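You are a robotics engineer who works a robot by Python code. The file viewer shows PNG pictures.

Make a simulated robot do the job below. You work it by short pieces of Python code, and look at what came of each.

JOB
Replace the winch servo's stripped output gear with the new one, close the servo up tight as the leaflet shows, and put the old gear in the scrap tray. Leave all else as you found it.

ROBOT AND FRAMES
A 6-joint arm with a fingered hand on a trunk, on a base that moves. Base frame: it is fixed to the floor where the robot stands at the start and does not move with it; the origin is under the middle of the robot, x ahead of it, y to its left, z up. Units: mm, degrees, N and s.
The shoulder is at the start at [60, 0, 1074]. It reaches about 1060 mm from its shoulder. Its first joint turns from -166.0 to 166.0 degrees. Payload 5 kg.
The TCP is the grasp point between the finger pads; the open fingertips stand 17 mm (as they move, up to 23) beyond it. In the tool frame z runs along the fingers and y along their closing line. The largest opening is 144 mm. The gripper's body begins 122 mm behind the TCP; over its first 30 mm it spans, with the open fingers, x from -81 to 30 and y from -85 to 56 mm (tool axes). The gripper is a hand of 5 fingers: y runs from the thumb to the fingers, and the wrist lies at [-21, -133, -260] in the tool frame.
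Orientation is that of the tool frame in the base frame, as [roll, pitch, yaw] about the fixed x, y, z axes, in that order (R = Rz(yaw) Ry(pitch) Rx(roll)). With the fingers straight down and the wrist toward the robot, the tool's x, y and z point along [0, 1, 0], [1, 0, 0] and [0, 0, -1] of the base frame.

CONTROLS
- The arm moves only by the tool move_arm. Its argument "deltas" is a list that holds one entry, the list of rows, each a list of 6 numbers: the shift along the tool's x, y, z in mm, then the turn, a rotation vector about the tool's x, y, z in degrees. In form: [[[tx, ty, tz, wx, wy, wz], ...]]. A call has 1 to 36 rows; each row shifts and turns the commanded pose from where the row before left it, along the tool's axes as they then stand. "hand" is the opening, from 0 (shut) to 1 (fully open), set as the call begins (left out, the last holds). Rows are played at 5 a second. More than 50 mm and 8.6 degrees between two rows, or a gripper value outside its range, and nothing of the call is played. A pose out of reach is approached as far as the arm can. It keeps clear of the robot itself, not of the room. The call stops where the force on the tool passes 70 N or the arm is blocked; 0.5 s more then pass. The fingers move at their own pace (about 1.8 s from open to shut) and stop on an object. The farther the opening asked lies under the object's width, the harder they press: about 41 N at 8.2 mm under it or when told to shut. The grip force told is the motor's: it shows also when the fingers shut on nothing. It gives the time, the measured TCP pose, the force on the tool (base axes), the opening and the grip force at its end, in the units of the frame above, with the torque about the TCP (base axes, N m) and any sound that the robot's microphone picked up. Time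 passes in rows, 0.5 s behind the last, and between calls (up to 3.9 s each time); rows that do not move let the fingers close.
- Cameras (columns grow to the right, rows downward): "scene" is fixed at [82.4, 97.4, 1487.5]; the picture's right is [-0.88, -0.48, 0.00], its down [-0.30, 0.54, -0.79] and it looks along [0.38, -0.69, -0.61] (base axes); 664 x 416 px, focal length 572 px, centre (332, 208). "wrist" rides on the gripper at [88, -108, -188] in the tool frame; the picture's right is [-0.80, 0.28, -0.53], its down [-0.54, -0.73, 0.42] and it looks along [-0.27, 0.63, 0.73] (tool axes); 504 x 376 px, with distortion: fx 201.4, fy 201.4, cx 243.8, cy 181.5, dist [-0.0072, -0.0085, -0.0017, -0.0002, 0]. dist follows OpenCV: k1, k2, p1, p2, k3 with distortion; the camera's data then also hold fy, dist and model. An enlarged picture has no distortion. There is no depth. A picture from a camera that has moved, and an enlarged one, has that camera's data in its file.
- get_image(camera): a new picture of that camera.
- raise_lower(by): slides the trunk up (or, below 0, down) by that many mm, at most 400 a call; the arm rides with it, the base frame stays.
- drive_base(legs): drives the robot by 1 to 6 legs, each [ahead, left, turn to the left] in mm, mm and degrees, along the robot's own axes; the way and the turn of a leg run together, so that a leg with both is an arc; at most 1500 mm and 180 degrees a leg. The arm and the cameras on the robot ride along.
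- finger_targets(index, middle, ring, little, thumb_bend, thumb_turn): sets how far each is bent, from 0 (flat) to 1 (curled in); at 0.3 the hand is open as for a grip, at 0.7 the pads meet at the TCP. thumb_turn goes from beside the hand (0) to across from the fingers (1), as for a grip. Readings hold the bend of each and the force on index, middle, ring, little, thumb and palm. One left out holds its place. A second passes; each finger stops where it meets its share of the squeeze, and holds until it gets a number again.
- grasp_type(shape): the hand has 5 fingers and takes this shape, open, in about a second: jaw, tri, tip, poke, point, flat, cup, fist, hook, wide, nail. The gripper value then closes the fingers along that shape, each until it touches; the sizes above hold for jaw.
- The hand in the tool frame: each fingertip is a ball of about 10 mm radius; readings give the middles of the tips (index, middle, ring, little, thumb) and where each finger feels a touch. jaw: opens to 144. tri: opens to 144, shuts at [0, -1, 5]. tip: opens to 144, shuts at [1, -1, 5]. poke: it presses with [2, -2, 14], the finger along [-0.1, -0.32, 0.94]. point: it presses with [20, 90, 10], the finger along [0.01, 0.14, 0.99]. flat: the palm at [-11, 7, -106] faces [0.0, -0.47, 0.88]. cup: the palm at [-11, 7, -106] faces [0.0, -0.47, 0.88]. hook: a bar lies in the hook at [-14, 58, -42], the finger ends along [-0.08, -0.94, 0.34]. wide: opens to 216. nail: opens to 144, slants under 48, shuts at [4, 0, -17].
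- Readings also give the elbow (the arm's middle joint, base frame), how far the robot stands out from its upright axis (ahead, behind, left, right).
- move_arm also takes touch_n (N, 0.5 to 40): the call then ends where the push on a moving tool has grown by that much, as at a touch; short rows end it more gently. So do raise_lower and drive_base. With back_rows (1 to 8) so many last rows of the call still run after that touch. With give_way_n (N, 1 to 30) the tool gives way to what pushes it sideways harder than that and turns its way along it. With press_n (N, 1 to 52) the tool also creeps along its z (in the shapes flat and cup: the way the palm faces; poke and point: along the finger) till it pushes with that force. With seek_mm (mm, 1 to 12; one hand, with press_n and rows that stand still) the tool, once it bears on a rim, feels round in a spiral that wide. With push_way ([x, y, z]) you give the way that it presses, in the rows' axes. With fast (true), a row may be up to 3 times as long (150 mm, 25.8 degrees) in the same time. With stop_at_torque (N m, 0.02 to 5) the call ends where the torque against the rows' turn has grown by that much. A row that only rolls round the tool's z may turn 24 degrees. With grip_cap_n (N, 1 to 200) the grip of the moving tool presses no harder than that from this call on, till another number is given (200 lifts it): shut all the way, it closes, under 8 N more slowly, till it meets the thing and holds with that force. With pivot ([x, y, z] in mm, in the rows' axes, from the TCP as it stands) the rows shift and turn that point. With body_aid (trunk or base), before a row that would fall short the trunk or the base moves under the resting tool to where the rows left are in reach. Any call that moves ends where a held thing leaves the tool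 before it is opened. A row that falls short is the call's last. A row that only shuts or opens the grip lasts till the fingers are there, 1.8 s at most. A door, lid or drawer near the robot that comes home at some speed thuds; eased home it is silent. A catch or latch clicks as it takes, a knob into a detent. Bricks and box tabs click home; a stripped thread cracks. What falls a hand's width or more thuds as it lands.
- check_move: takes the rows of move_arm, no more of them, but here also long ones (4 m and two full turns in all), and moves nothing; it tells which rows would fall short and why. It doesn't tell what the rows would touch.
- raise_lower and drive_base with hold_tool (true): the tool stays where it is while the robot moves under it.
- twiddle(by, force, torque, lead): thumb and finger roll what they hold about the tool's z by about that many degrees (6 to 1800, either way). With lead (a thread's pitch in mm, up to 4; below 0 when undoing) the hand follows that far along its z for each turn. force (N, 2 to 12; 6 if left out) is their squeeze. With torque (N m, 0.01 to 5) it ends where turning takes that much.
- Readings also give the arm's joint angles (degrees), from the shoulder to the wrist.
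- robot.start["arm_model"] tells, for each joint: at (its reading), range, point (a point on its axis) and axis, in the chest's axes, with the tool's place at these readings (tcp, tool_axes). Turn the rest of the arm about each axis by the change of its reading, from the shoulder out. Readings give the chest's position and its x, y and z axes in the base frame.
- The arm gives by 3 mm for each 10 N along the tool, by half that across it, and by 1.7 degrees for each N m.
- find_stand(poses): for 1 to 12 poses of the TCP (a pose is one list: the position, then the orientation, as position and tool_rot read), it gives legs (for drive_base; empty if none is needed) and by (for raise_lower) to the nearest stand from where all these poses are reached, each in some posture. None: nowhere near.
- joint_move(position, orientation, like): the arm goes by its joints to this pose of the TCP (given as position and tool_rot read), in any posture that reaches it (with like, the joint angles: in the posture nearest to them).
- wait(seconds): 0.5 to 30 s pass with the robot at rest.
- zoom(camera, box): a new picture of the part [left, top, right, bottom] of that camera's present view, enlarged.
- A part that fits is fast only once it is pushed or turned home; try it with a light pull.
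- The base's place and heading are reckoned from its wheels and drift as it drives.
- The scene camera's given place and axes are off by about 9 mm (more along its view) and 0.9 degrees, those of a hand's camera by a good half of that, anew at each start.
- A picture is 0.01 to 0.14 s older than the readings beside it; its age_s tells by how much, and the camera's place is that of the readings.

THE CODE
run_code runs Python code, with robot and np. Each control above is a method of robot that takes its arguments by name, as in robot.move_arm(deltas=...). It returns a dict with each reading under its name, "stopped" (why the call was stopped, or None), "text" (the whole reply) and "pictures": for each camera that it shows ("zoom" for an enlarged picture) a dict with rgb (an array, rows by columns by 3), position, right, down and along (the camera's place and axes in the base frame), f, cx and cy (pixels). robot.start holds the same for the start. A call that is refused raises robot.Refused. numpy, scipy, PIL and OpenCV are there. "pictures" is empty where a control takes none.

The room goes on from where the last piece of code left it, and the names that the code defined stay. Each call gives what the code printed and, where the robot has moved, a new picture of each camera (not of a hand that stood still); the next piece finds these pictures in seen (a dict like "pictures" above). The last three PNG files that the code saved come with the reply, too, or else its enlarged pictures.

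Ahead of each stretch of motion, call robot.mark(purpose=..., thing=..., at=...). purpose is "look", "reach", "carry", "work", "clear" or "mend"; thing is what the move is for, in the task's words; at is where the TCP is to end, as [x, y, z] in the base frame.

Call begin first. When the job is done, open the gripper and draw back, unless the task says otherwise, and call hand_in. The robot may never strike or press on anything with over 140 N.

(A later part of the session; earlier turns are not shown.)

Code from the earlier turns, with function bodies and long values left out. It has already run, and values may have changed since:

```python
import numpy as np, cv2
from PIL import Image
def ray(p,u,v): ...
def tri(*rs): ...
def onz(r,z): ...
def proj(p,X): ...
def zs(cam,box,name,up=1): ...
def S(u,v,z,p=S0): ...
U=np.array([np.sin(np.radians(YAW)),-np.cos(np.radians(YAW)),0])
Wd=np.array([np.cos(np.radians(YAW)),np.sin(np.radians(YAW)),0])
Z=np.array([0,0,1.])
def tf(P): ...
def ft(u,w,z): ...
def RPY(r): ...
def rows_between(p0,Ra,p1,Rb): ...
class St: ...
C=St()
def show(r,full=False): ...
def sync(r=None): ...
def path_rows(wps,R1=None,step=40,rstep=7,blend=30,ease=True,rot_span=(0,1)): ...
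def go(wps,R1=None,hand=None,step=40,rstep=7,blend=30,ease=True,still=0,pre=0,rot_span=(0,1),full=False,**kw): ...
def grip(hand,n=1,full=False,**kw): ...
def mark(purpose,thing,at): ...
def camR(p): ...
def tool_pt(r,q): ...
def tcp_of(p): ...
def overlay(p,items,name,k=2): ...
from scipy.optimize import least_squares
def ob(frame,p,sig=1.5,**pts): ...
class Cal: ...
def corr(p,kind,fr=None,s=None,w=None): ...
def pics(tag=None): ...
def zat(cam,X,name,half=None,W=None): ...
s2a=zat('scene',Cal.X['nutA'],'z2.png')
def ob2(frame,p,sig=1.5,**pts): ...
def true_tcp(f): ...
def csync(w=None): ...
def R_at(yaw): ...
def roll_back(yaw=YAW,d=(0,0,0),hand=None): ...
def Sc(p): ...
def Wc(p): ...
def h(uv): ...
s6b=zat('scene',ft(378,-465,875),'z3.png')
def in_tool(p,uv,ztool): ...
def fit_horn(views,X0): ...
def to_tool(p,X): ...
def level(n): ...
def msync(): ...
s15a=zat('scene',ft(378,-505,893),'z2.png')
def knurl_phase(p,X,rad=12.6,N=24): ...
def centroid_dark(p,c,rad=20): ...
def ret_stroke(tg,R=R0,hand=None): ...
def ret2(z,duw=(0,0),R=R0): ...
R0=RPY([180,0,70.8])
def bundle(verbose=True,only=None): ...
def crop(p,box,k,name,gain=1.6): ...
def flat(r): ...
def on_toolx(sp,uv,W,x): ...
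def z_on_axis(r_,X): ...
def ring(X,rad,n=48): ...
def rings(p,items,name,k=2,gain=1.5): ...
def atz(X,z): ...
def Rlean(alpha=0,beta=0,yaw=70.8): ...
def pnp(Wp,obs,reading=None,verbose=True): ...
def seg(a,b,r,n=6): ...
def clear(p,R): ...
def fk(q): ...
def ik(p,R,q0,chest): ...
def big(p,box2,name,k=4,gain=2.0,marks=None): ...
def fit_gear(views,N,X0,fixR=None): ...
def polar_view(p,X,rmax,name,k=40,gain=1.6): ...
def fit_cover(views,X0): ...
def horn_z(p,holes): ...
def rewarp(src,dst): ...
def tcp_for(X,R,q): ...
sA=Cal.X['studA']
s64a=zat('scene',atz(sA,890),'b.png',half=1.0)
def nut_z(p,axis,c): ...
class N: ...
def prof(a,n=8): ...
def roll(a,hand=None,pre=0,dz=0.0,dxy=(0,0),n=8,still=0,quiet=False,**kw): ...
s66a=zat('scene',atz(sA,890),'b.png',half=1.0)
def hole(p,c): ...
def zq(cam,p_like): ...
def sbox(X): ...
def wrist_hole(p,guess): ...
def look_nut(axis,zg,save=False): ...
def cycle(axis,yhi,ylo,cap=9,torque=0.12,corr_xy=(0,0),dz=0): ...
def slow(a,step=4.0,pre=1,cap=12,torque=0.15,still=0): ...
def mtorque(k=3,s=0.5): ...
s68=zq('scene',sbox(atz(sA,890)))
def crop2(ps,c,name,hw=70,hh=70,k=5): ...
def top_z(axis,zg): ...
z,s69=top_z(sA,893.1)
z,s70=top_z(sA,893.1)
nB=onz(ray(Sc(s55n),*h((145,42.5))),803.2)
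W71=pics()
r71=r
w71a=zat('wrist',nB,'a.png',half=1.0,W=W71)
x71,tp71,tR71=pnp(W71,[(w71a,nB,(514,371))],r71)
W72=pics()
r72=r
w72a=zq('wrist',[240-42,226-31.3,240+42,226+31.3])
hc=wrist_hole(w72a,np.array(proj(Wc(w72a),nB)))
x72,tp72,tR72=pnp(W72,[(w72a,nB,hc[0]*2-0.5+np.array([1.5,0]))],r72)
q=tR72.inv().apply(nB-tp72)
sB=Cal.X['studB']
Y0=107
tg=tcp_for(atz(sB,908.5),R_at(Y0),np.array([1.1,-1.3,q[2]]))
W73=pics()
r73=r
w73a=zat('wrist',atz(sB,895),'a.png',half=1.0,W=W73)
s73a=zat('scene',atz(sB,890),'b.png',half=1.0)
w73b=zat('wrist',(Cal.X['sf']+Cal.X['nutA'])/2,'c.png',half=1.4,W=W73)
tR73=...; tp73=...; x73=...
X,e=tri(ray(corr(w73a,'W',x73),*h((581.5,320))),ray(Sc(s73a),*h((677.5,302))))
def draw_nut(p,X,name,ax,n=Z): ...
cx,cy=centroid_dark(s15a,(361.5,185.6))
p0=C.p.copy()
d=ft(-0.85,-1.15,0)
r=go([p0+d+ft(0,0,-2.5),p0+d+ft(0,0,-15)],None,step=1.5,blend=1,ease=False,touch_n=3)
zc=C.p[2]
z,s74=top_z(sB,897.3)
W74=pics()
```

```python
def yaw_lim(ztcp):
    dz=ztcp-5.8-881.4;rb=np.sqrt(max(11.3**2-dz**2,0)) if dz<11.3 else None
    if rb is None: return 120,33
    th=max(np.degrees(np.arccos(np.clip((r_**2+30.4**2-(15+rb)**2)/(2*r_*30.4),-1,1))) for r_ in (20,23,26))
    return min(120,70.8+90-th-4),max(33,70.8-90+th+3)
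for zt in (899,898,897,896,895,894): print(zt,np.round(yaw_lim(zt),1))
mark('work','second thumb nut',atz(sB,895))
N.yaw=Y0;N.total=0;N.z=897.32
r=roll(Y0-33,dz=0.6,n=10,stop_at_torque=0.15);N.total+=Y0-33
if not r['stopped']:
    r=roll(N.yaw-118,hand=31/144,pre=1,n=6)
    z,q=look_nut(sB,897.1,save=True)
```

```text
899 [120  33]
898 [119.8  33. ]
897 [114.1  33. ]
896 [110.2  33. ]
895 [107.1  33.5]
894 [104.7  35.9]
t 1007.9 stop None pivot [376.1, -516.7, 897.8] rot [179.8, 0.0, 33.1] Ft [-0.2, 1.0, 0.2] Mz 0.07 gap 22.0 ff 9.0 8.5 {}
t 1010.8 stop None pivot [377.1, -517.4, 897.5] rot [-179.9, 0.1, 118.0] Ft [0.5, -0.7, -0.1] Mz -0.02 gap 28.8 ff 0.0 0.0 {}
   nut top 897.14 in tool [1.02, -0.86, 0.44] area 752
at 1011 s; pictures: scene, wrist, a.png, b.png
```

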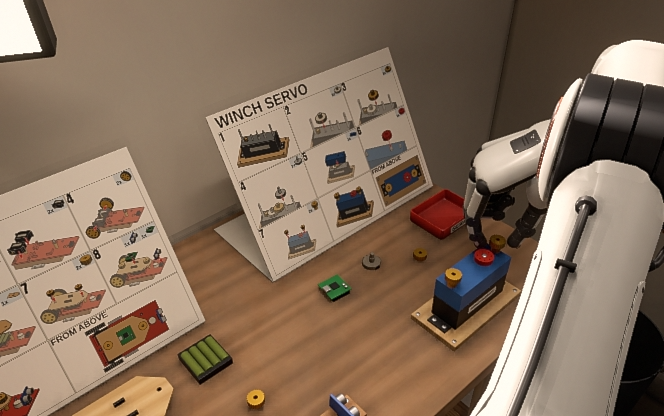

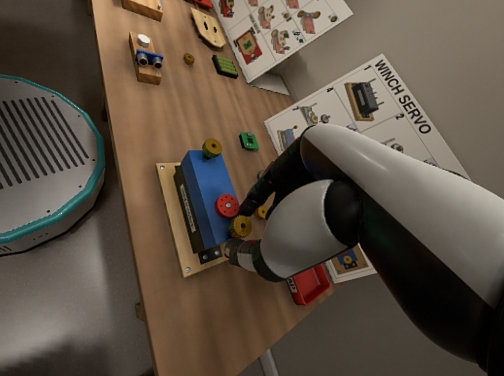

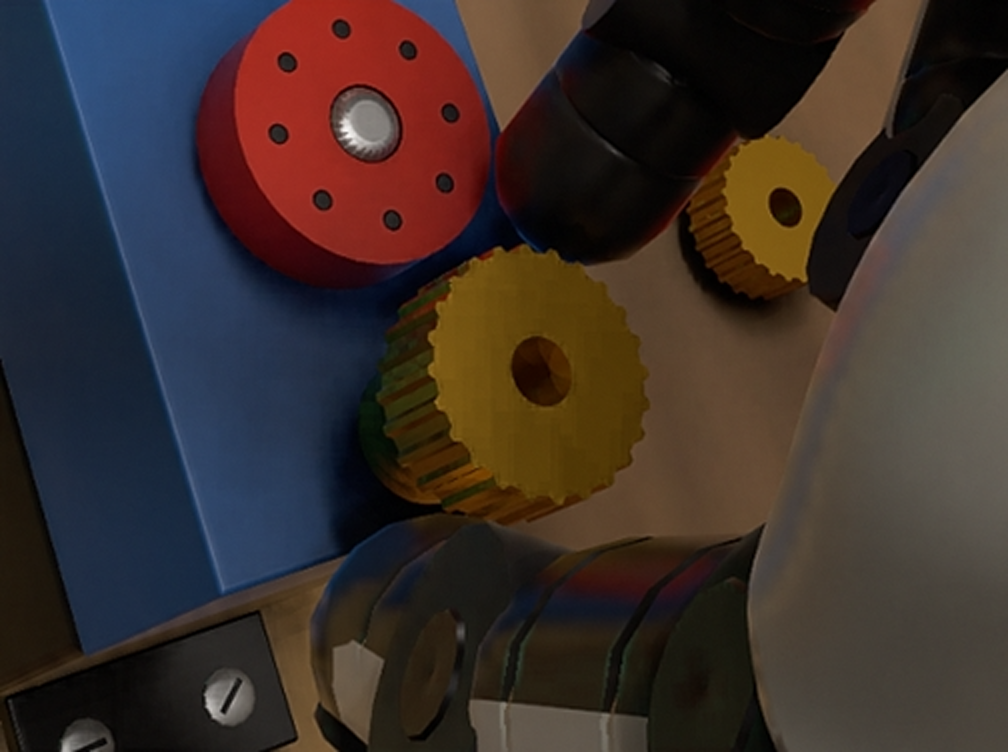

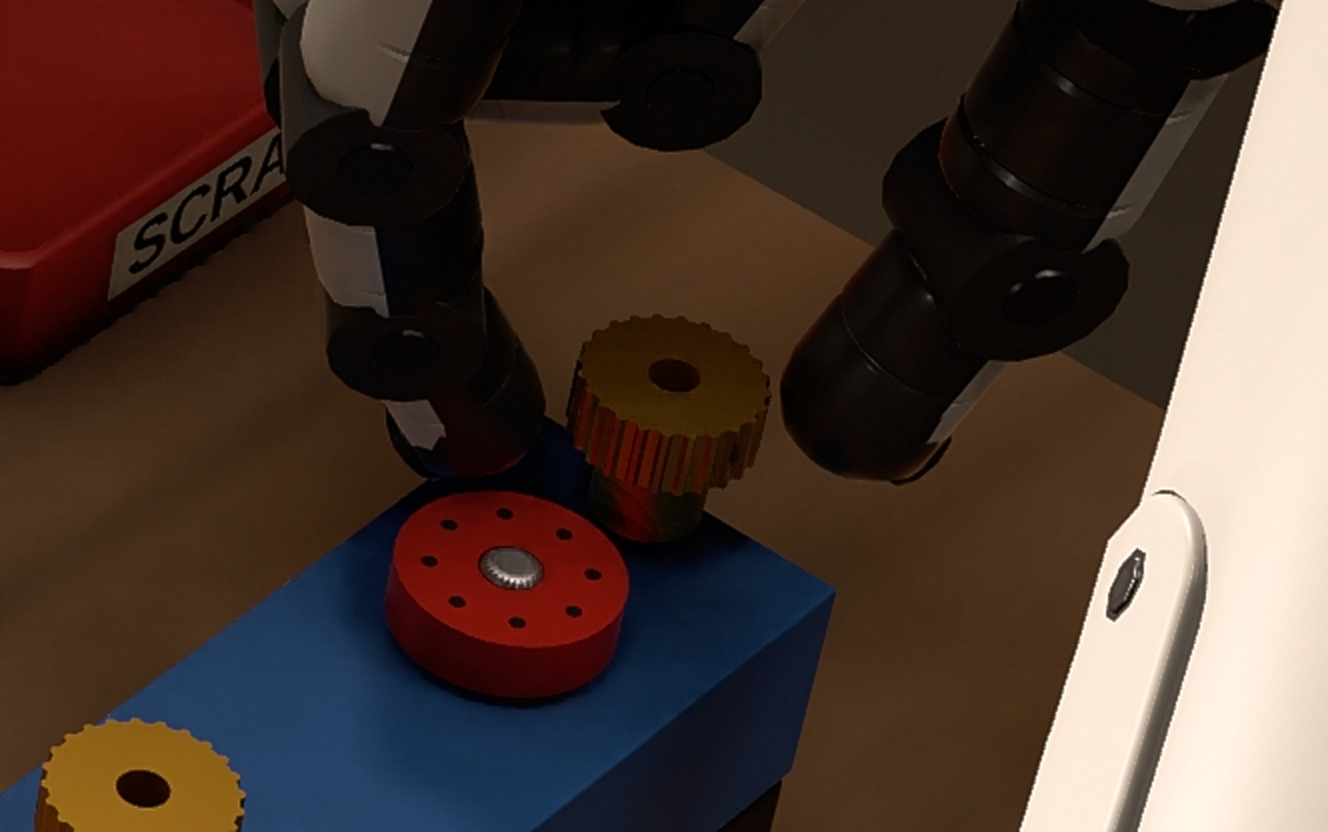

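```python
zt=897.7
for i in range(22):
    if N.z<893.38+0.22: break
    zt-=0.16
    yh,yl=yaw_lim(zt)
    r=cycle(sB,round(yh),33.5,dz=0.16)
    if r['stopped']: break
    zp=N.z
    z,q=look_nut(sB,N.z-0.21,save=True)
    if q is None or abs(q[0]-1.0)>1.8 or abs(q[1]+1.3)>2.2 or zp-z<0.08: break
print(N.total,N.yaw,zt)
```

```text
t 1013.8 stop None pivot [376.6, -517.1, 896.4] rot [180.0, -0.1, 33.4] Ft [0.2, -2.8, 0.1] Mz 0.02 gap 17.8 ff 7.5 10.4 {}
t 1016.5 stop None pivot [375.7, -518.1, 897.2] rot [-179.8, 0.2, 117.0] Ft [0.4, 0.3, -0.0] Mz -0.01 gap 31.0 ff 0.0 0.0 {}
   nut top 896.88 in tool [0.66, -0.94, 0.15] area 741
t 1019.7 stop None pivot [377.7, -517.7, 896.1] rot [-179.9, 0.1, 33.6] Ft [1.2, -1.2, 0.6] Mz 0.02 gap 20.9 ff 7.2 8.6 {}
t 1022.8 stop None pivot [376.0, -516.7, 897.7] rot [-179.8, 0.0, 115.9] Ft [-1.0, -0.3, 0.3] Mz 0.0 gap 32.0 ff 0.0 0.0 {}
   nut top 896.69 in tool [0.61, -1.13, 1.19] area 747
t 1025.9 stop None pivot [377.4, -516.9, 896.5] rot [179.6, 0.1, 33.1] Ft [0.3, 1.0, 0.4] Mz 0.0 gap 21.5 ff 8.7 7.8 {}
t 1028.6 stop None pivot [376.8, -517.6, 896.7] rot [-179.8, 0.3, 114.9] Ft [-1.3, 0.2, 0.0] Mz 0.0 gap 30.1 ff 0.1 0.0 {}
   nut top 896.44 in tool [0.11, -1.49, 0.92] area 756
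t 1031.5 stop None pivot [378.4, -517.7, 897.4] rot [-179.9, 0.1, 33.3] Ft [1.3, 0.0, -0.2] Mz 0.0 gap 19.4 ff 8.4 7.8 {}
t 1034.2 stop None pivot [376.7, -516.1, 897.1] rot [-179.9, 0.4, 113.9] Ft [0.8, -0.9, -0.9] Mz 0.07 gap 33.3 ff 0.0 0.0 {}
   nut top 896.21 in tool [0.51, -2.51, 0.25] area 748
t 1037.2 stop None pivot [375.7, -517.0, 895.1] rot [179.7, -0.1, 33.2] Ft [2.4, 1.0, -0.2] Mz -0.02 gap 21.4 ff 7.6 6.8 {}
t 1039.9 stop None pivot [375.4, -516.7, 897.4] rot [180.0, 0.6, 114.0] Ft [0.0, 0.2, -0.1] Mz 0.01 gap 32.1 ff 0.0 0.0 {}
   nut top 896.01 in tool [0.6, -1.59, 1.47] area 740
t 1042.7 stop None pivot [376.6, -517.7, 896.4] rot [179.9, -0.2, 33.1] Ft [1.8, 1.4, -0.8] Mz 0.02 gap 20.6 ff 9.0 6.3 {}
t 1045.4 stop None pivot [376.9, -516.2, 896.7] rot [-179.9, 0.1, 113.1] Ft [-0.6, -0.9, -0.4] Mz 0.02 gap 32.3 ff 0.0 0.0 {}
   nut top 895.79 in tool [1.12, -2.1, 1.3] area 748
t 1048.3 stop None pivot [377.4, -517.4, 897.5] rot [179.8, -0.2, 33.4] Ft [-0.5, 0.9, 0.4] Mz 0.02 gap 19.1 ff 9.2 7.7 {}
t 1051.1 stop None pivot [376.2, -517.4, 895.8] rot [-180.0, 0.3, 111.8] Ft [-0.2, 0.5, -0.1] Mz -0.01 gap 29.2 ff 0.1 0.0 {}
   nut top 895.59 in tool [0.42, -1.67, 0.8] area 752
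t 1054.0 stop None pivot [376.9, -516.3, 896.2] rot [179.7, 0.2, 33.4] Ft [0.4, 0.7, -0.1] Mz 0.01 gap 21.9 ff 8.3 7.5 {}
t 1056.4 stop None pivot [376.3, -518.4, 895.6] rot [-179.9, 0.6, 112.0] Ft [0.3, -0.4, -0.9] Mz 0.0 gap 32.8 ff 0.1 0.0 {}
   nut top 895.39 in tool [1.24, -1.54, 0.39] area 750
t 1059.3 stop None pivot [378.5, -518.0, 896.2] rot [179.7, 0.2, 33.4] Ft [1.6, 0.6, -0.0] Mz 0.01 gap 18.6 ff 8.2 7.2 {}
t 1062.0 stop None pivot [377.9, -515.9, 895.0] rot [-179.7, 0.1, 111.0] Ft [0.8, 0.2, -0.6] Mz 0.01 gap 31.6 ff 0.0 0.1 {}
   nut top 895.18 in tool [1.22, -1.93, 0.23] area 775
t 1064.7 stop None pivot [376.9, -517.5, 893.8] rot [179.8, 0.0, 33.2] Ft [-0.0, 1.7, 0.3] Mz 0.03 gap 21.8 ff 8.8 6.9 {}
t 1067.4 stop None pivot [377.4, -516.8, 896.1] rot [180.0, 0.5, 110.9] Ft [0.5, -0.8, -0.8] Mz -0.01 gap 32.1 ff 0.0 0.1 {}
   nut top 894.97 in tool [0.49, -1.43, 1.14] area 757
t 1070.2 stop None pivot [378.0, -517.7, 895.5] rot [179.8, -0.1, 33.5] Ft [1.1, 2.4, 0.4] Mz 0.03 gap 20.9 ff 8.8 6.9 {}
t 1072.9 stop None pivot [377.4, -516.6, 892.9] rot [-179.9, 0.5, 109.9] Ft [0.4, -0.6, 0.6] Mz -0.04 gap 31.6 ff 0.1 0.1 {}
   nut top 894.77 in tool [1.41, -2.63, -1.4] area 782
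t 1075.8 stop None pivot [376.7, -517.3, 895.9] rot [179.8, -0.1, 33.2] Ft [0.4, 1.2, 1.1] Mz 0.04 gap 18.6 ff 9.2 7.6 {}
t 1078.5 stop None pivot [377.4, -517.7, 894.9] rot [-179.9, 0.6, 108.9] Ft [0.5, -0.3, 0.9] Mz 0.01 gap 30.5 ff 0.0 0.0 {}
   nut top 894.52 in tool [0.72, -1.51, 0.35] area 766
t 1081.4 stop None pivot [377.2, -517.3, 894.3] rot [179.6, 0.1, 33.2] Ft [1.9, 1.1, -0.3] Mz -0.01 gap 21.1 ff 8.4 8.2 {}
t 1084.1 stop None pivot [376.9, -518.3, 894.4] rot [-179.9, 0.2, 109.1] Ft [-0.2, -0.3, 0.3] Mz 0.03 gap 30.7 ff 0.0 0.1 {}
   nut top 894.36 in tool [1.55, -1.8, 0.31] area 780
t 1086.9 stop None pivot [375.6, -517.7, 895.0] rot [179.9, -0.1, 33.4] Ft [-0.1, 0.4, 0.4] Mz 0.01 gap 17.6 ff 8.4 8.4 {}
t 1089.6 stop None pivot [376.2, -516.8, 894.7] rot [-179.9, 0.3, 108.0] Ft [-0.3, 0.6, 0.4] Mz -0.01 gap 31.8 ff 0.1 0.0 {}
   nut top 894.15 in tool [0.81, -1.66, 0.52] area 776
t 1092.7 stop None pivot [376.9, -515.7, 893.5] rot [179.9, 0.0, 33.4] Ft [1.1, -2.5, -0.1] Mz 0.02 gap 20.8 ff 7.1 9.4 {}
t 1095.3 stop None pivot [377.1, -516.6, 894.5] rot [-179.8, 0.5, 108.1] Ft [-0.3, 0.1, -0.1] Mz 0.02 gap 31.4 ff 0.0 0.0 {}
   nut top 893.95 in tool [0.75, -2.2, 0.13] area 762
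t 1098.1 stop None pivot [375.8, -516.5, 893.2] rot [179.9, -0.2, 33.6] Ft [2.1, 1.5, -1.1] Mz 0.0 gap 23.1 ff 8.1 6.7 {}
t 1100.6 stop None pivot [377.6, -516.3, 895.9] rot [-179.9, 0.3, 107.7] Ft [-0.3, -0.5, 0.9] Mz 0.02 gap 33.4 ff 0.0 0.1 {}
   nut top 893.75 in tool [0.72, -1.88, 1.88] area 772
t 1103.3 stop None pivot [376.9, -517.2, 894.0] rot [179.8, 0.0, 33.5] Ft [0.4, 1.7, 0.5] Mz 0.0 gap 20.7 ff 8.7 7.4 {}
t 1105.9 stop None pivot [376.7, -516.2, 894.2] rot [-179.6, 0.6, 106.9] Ft [-0.7, -0.4, 0.7] Mz 0.06 gap 31.2 ff 0.1 0.1 {}
   nut top 893.56 in tool [0.41, -2.03, 0.14] area 765
1409.5 107.0 894.9800000000006
at 1106 s; pictures: scene, wrist, a.png, b.png
```

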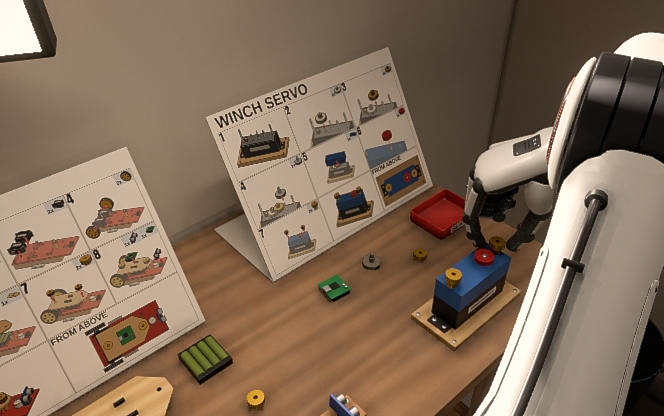

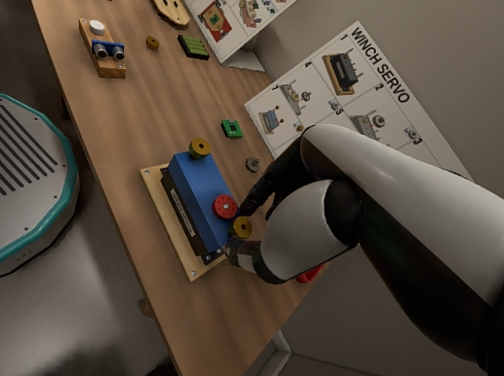

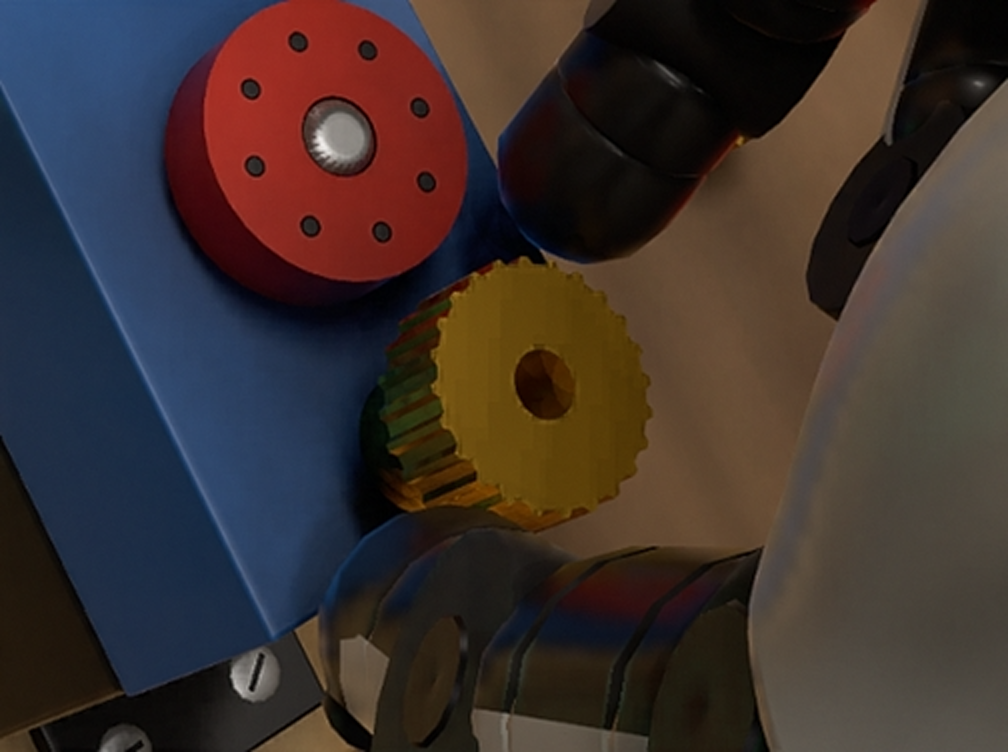

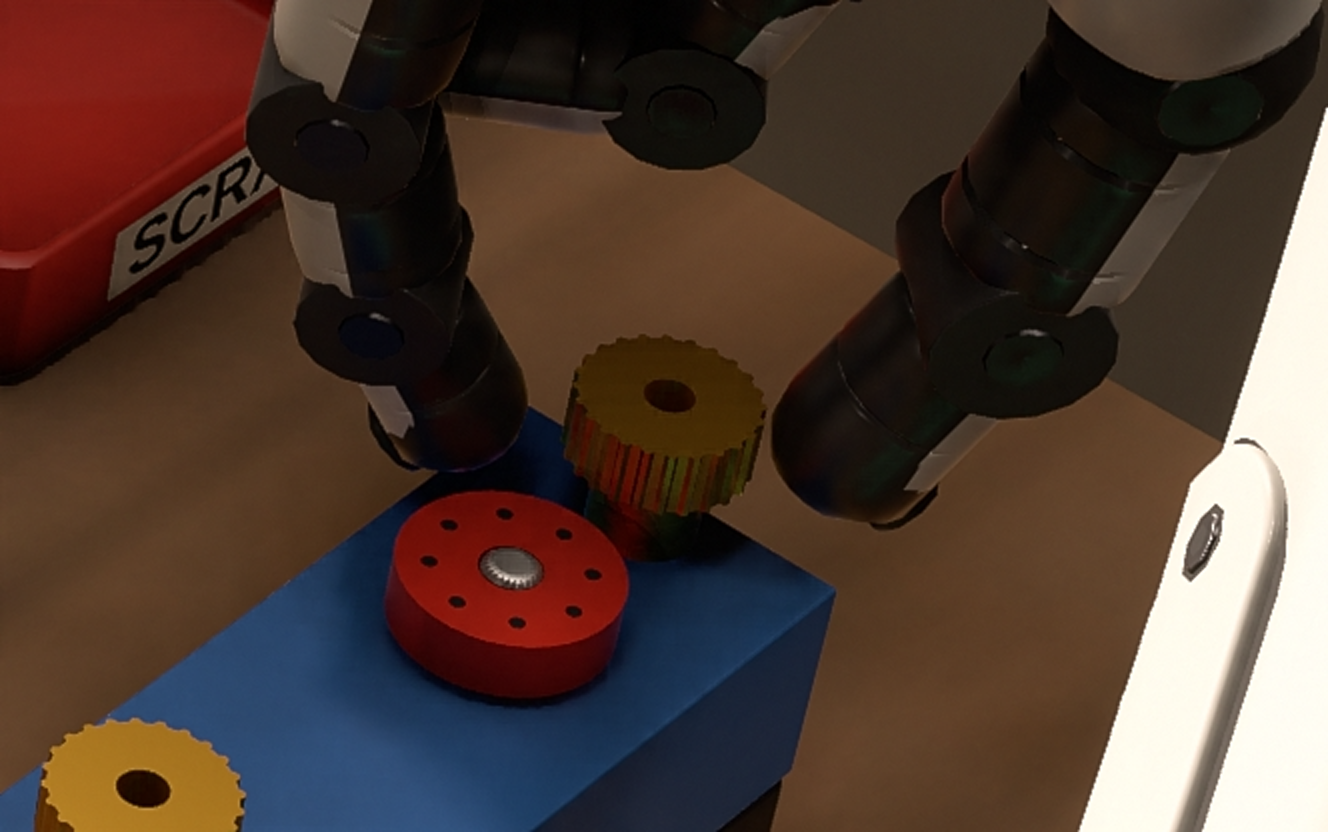

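```python
r=slow(71,step=4.5,cap=20,torque=0.14)
M,F,r2=mtorque(2)
print(N.yaw)
if not r['stopped'] and M[2]<0.13:
    r=roll(N.yaw-103,hand=31/144,pre=1,n=6)
    z,q=look_nut(sB,893.4,save=True)
    sBefore=N.s
```

```text
t 1110.3 stop: None | uwz [378.39, -518.45, 893.4] rot [179.9, -0.2, 36.0] F [3.2, 0.6, 0.0] M [-0.01, -0.05, 0.05] gap 17.3 grip 19.5 ff [20.3, 0.0, 0.0, 0.0, 18.4, 0.0]
  extra {'touch': [[1.4, 11.0, 5.8], None, None, None, [0.6, -12.6, 4.3]], "joints allow a turn about the tool's z of": [10.0, -90.0]}
  tips [1.7, 16.7, 5.9] [-0.2, -20.7, 3.8] chest z 1074.5
M [[-0.03, -0.04, 0.04], [-0.02, -0.02, 0.04]] F [[3.1, -0.5, 0.5], [1.9, -0.2, 0.9]]
36.0
t 1114.1 stop None pivot [377.7, -516.8, 894.1] rot [-179.7, 0.3, 103.0] Ft [0.1, 0.2, -0.3] Mz 0.01 gap 30.8 ff 0.0 0.0 {}
   nut top 893.39 in tool [0.88, -1.72, 0.84] area 765
at 1114 s; pictures: scene, wrist, a.png, b.png
```

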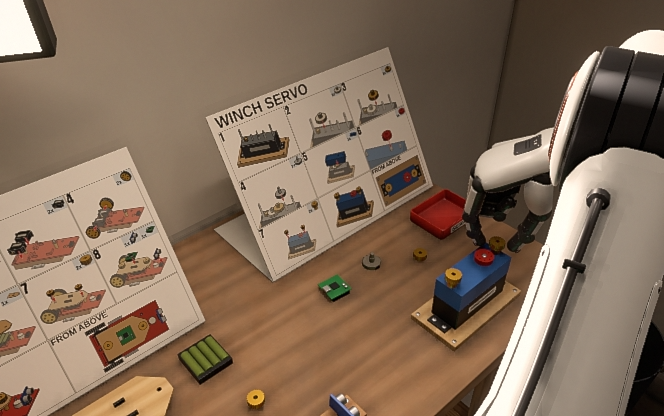

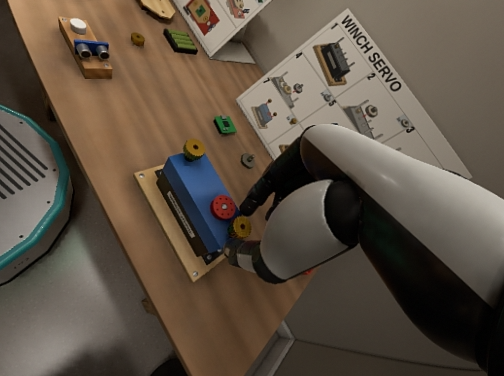

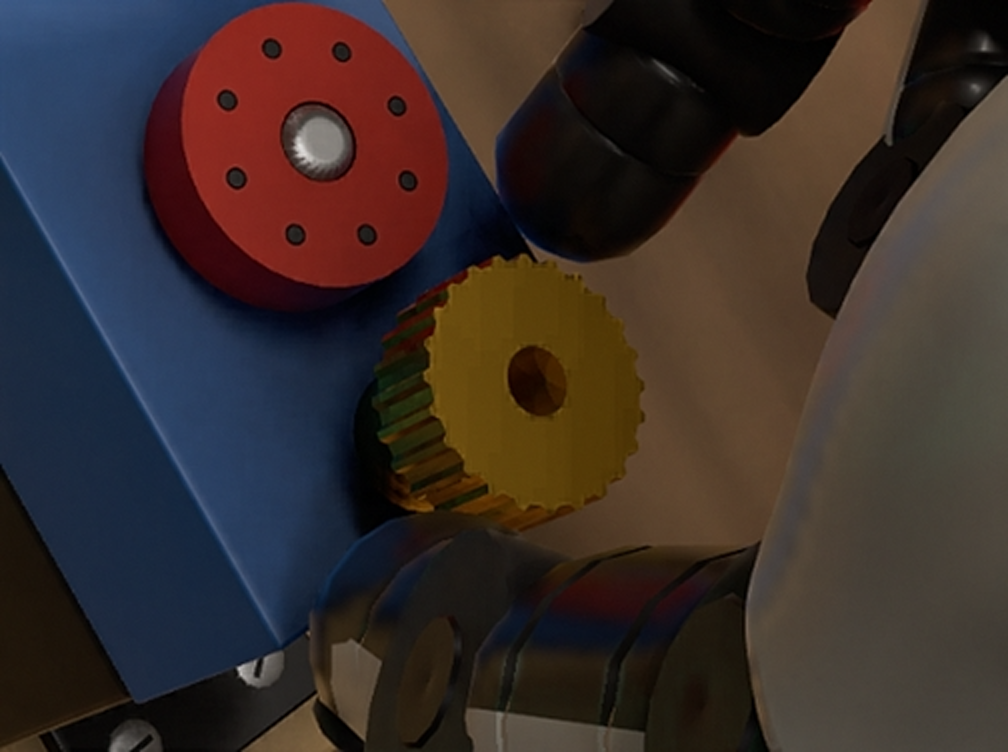

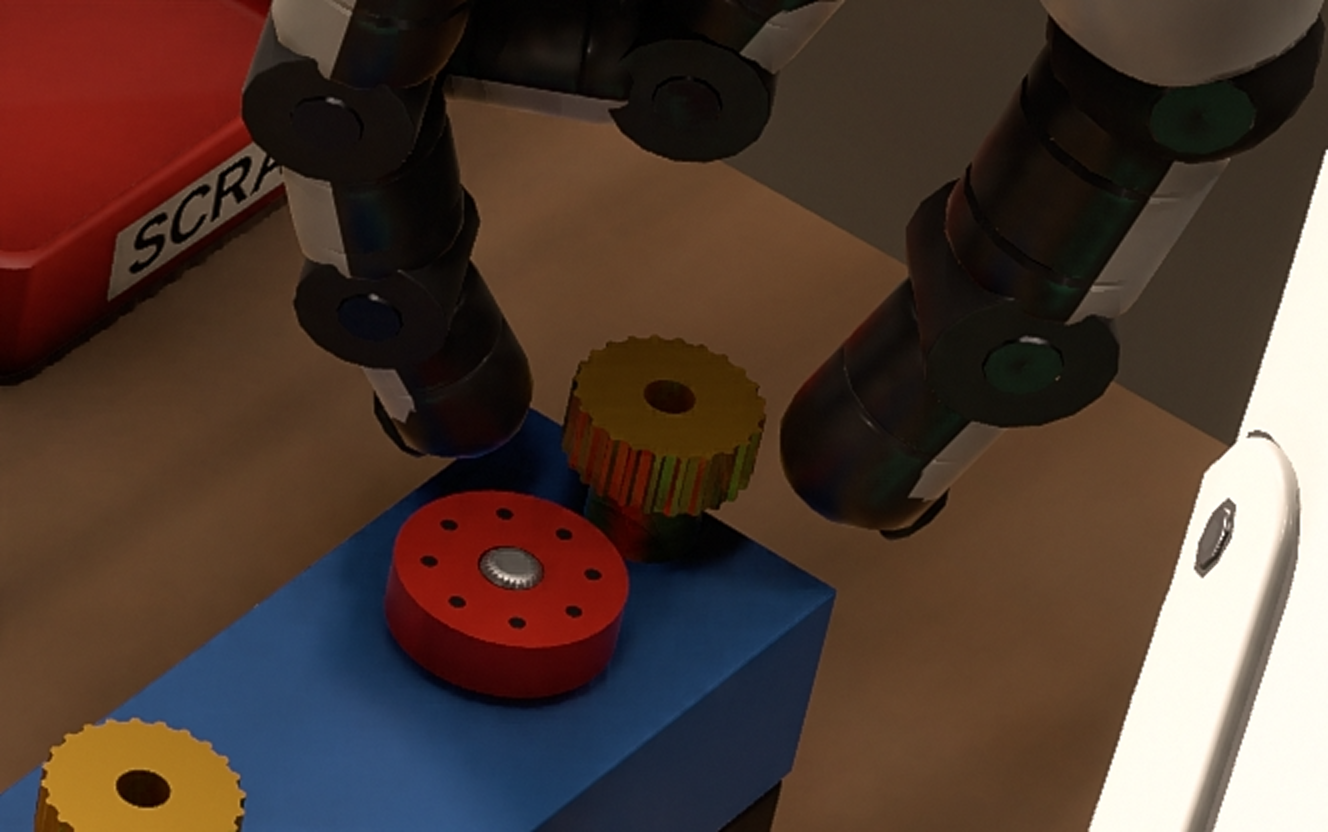

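```python
r=slow(60,step=2.5,cap=21,torque=0.15)
M,F,r2=mtorque(3)
z,s75=top_z(sB,893.3);print(z,N.yaw)
crop2([sBefore,s75],(332,220),'a.png')
```

```text
t 1120.5 stop: stopped in row 20: the torque grew by the amount asked; the commanded pose is now the measured one | uwz [378.7, -517.81, 892.5] rot [179.9, 0.0, 58.3] F [1.6, 0.0, 0.4] M [-0.03, -0.02, 0.13] gap 20.1 grip 21.3 ff [20.3, 0.1, 0.0, 0.1, 19.1, 0.0]
  extra {'touch': [[1.7, 11.3, 5.4], None, None, None, [0.0, -13.2, 4.1]], "joints allow a turn about the tool's z of": [30.0, -70.0], 'stopped in row 20': 'the torque grew by the amount asked; the commanded pose is now the measured one'}
  tips [1.5, 18.2, 4.3] [-0.1, -21.3, 4.1] chest z 1074.5
M [[-0.01, 0.0, 0.13], [-0.03, -0.03, 0.12], [0.03, 0.0, 0.14]] F [[0.2, -1.3, 0.1], [-0.8, -1.3, 0.0], [0.5, -1.5, 0.1]]
893.35 58.3
at 1122 s; pictures: scene, wrist, a.png
```

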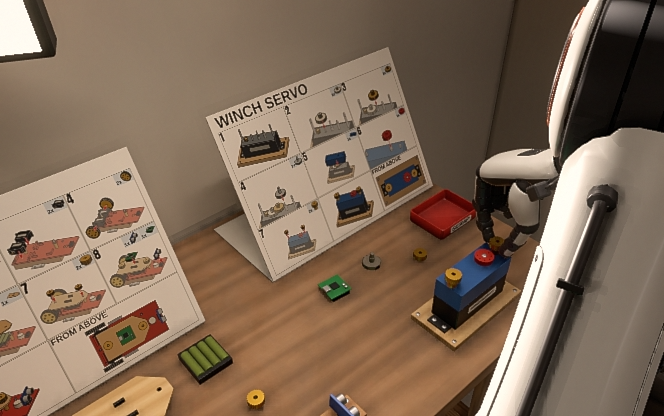

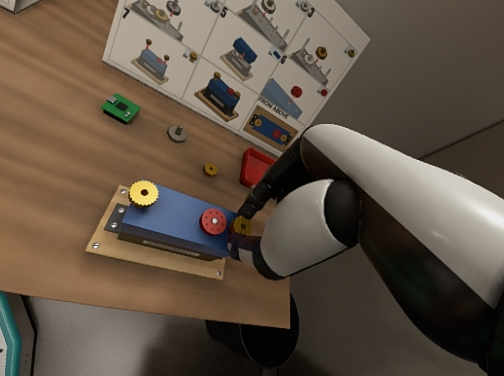

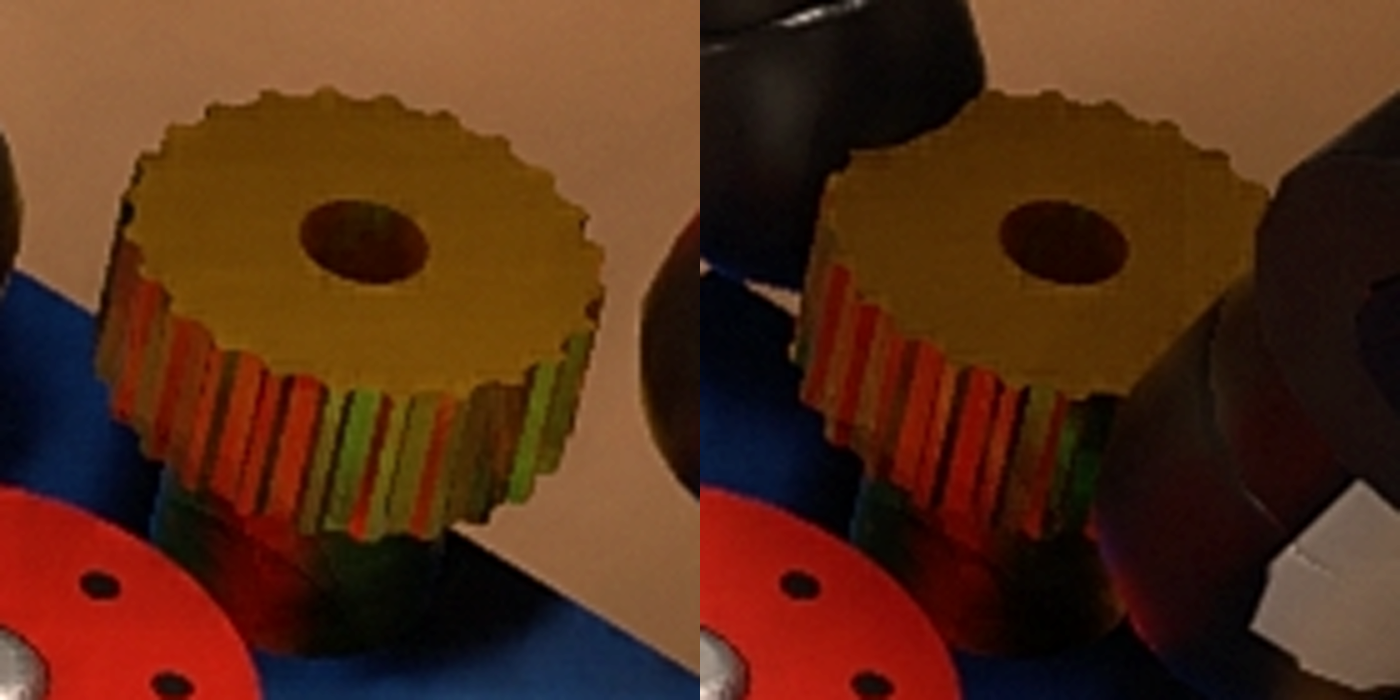

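```python
from scipy.ndimage import map_coordinates, gaussian_filter
def rim_z(p,axis,zg):
    P=Sc(p);g=gaussian_filter(p['rgb'].astype(float)@np.array([0.3,0.7,0.0]),0.5)
    X=atz(axis,zg);ang=np.linspace(0,2*np.pi,72,endpoint=False);rr=np.linspace(2.2,4.6,49)
    for it in range(3):
        rs=[]
        for a in ang:
            e=np.cos(a)*U+np.sin(a)*Wd
            uv=np.array([proj(P,X+r_*e) for r_ in rr])-0.5
            v=map_coordinates(g,[uv[:,1],uv[:,0]],order=3,mode='nearest')
            d=np.gradient(v);k=np.argmax(d);w=np.clip(d-0.5*d[k],0,None);w[np.abs(np.arange(49)-k)>10]=0
            rs.append((w*rr).sum()/w.sum())
        rs=np.array(rs);A=np.c_[np.ones(72),np.cos(ang),np.sin(ang)]
        c=least_squares(lambda x:A@x-rs,[3.3,0,0],loss='soft_l1',f_scale=0.05).x
        X=X+c[1]*U+c[2]*Wd
    return round(z_on_axis(ray(P,*proj(P,X)),axis),3),round(c[0],2)
print('A found',rim_z(s2a,sA,893.17))
for nm,p in (('start',s64a),('80deg',s66a),('s68',s68),('s69',s69),('s70',s70)): print('A',nm,rim_z(p,sA,897 if nm in('start','80deg') else 893.1))
print('A now',rim_z(top_z(sA,893.1)[1],sA,893.1))
print('B found',rim_z(s15a,sB,893.38),rim_z(s6b,sB,893.38))
print('B before',rim_z(sBefore,sB,893.38),'now',rim_z(s75,sB,893.35))
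```

```text
A found (np.float64(893.199), np.float64(3.33))
A start (np.float64(897.109), np.float64(3.34))
A 80deg (np.float64(896.882), np.float64(3.34))
A s68 (np.float64(893.168), np.float64(3.33))
A s69 (np.float64(893.144), np.float64(3.33))
A s70 (np.float64(893.15), np.float64(3.33))
A now (np.float64(893.146), np.float64(3.29))
B found (np.float64(893.381), np.float64(3.32)) (np.float64(893.409), np.float64(3.32))
B before (np.float64(893.429), np.float64(3.33)) now (np.float64(893.355), np.float64(3.33))
at 1122 s; pictures: 683_zoom.png
```

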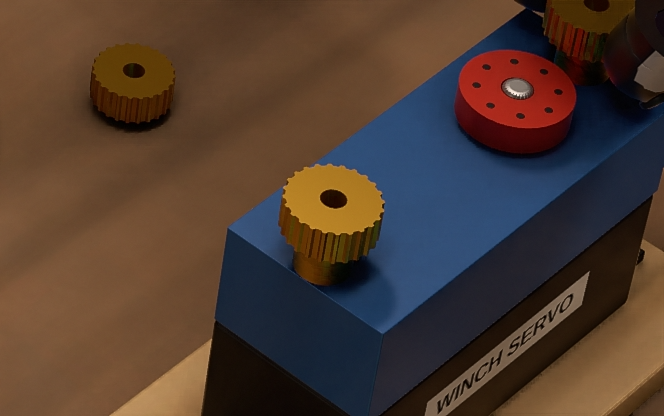

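```python
r=slow(6,step=2.0,pre=0,cap=21,torque=0.07)
M,F,r2=mtorque(2)
mark('clear','second thumb nut',atz(sB,894))
r=grip(34/144,n=1)
z,s76=top_z(sB,893.3);print(z,rim_z(s76,sB,893.35),N.yaw)
W77=pics();r77=r
og=ft(555,-419,800)
s77a=zat('scene',og,'a.png',half=1.0)
s77b=zat('scene',ft(555,-620,795),'b.png',half=1.0)
w77a=zat('wrist',ft(540,-500,795),'c.png',half=1.6,W=W77)
```

```text
t 1123.1 stop: None | uwz [378.67, -518.03, 892.4] rot [-179.9, -0.1, 52.1] F [0.8, -1.0, 0.4] M [-0.01, -0.05, 0.15] gap 20.0 grip 21.1 ff [20.6, 0.0, 0.1, 0.0, 18.8, 0.0]
  extra {'touch': [[0.8, 10.9, 5.5], None, None, None, [0.9, -12.9, 4.0]], "joints allow a turn about the tool's z of": [30.0, -80.0]}
  tips [1.5, 18.2, 4.3] [1.2, -21.1, 3.6] chest z 1074.5
M [[-0.01, -0.05, 0.19], [0.0, -0.06, 0.13]] F [[2.0, -0.6, -0.9], [1.6, -0.5, 0.0]]
t 1125.6 stop: None | uwz [377.29, -518.63, 893.4] rot [-179.9, 0.0, 51.9] F [-0.4, 0.0, -0.3] M [0.0, 0.01, 0.01] gap 35.6 grip 0.1 ff [0.1, 0.1, 0.1, 0.0, 0.0, 0.0]
  extra {'mean force': [0.7, -0.09, -0.26], "joints allow a turn about the tool's z of": [30.0, -80.0]}
  tips [0.3, 27.5, 5.5] [0.3, -28.3, 4.2] chest z 1074.5
893.32 (np.float64(893.341), np.float64(3.34)) 52.3
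settled uwz [378.31, -519.22, 893.3] [-179.83, -0.18, 51.99]
at 1126 s; pictures: scene, wrist, a.png, b.png, c.png
```

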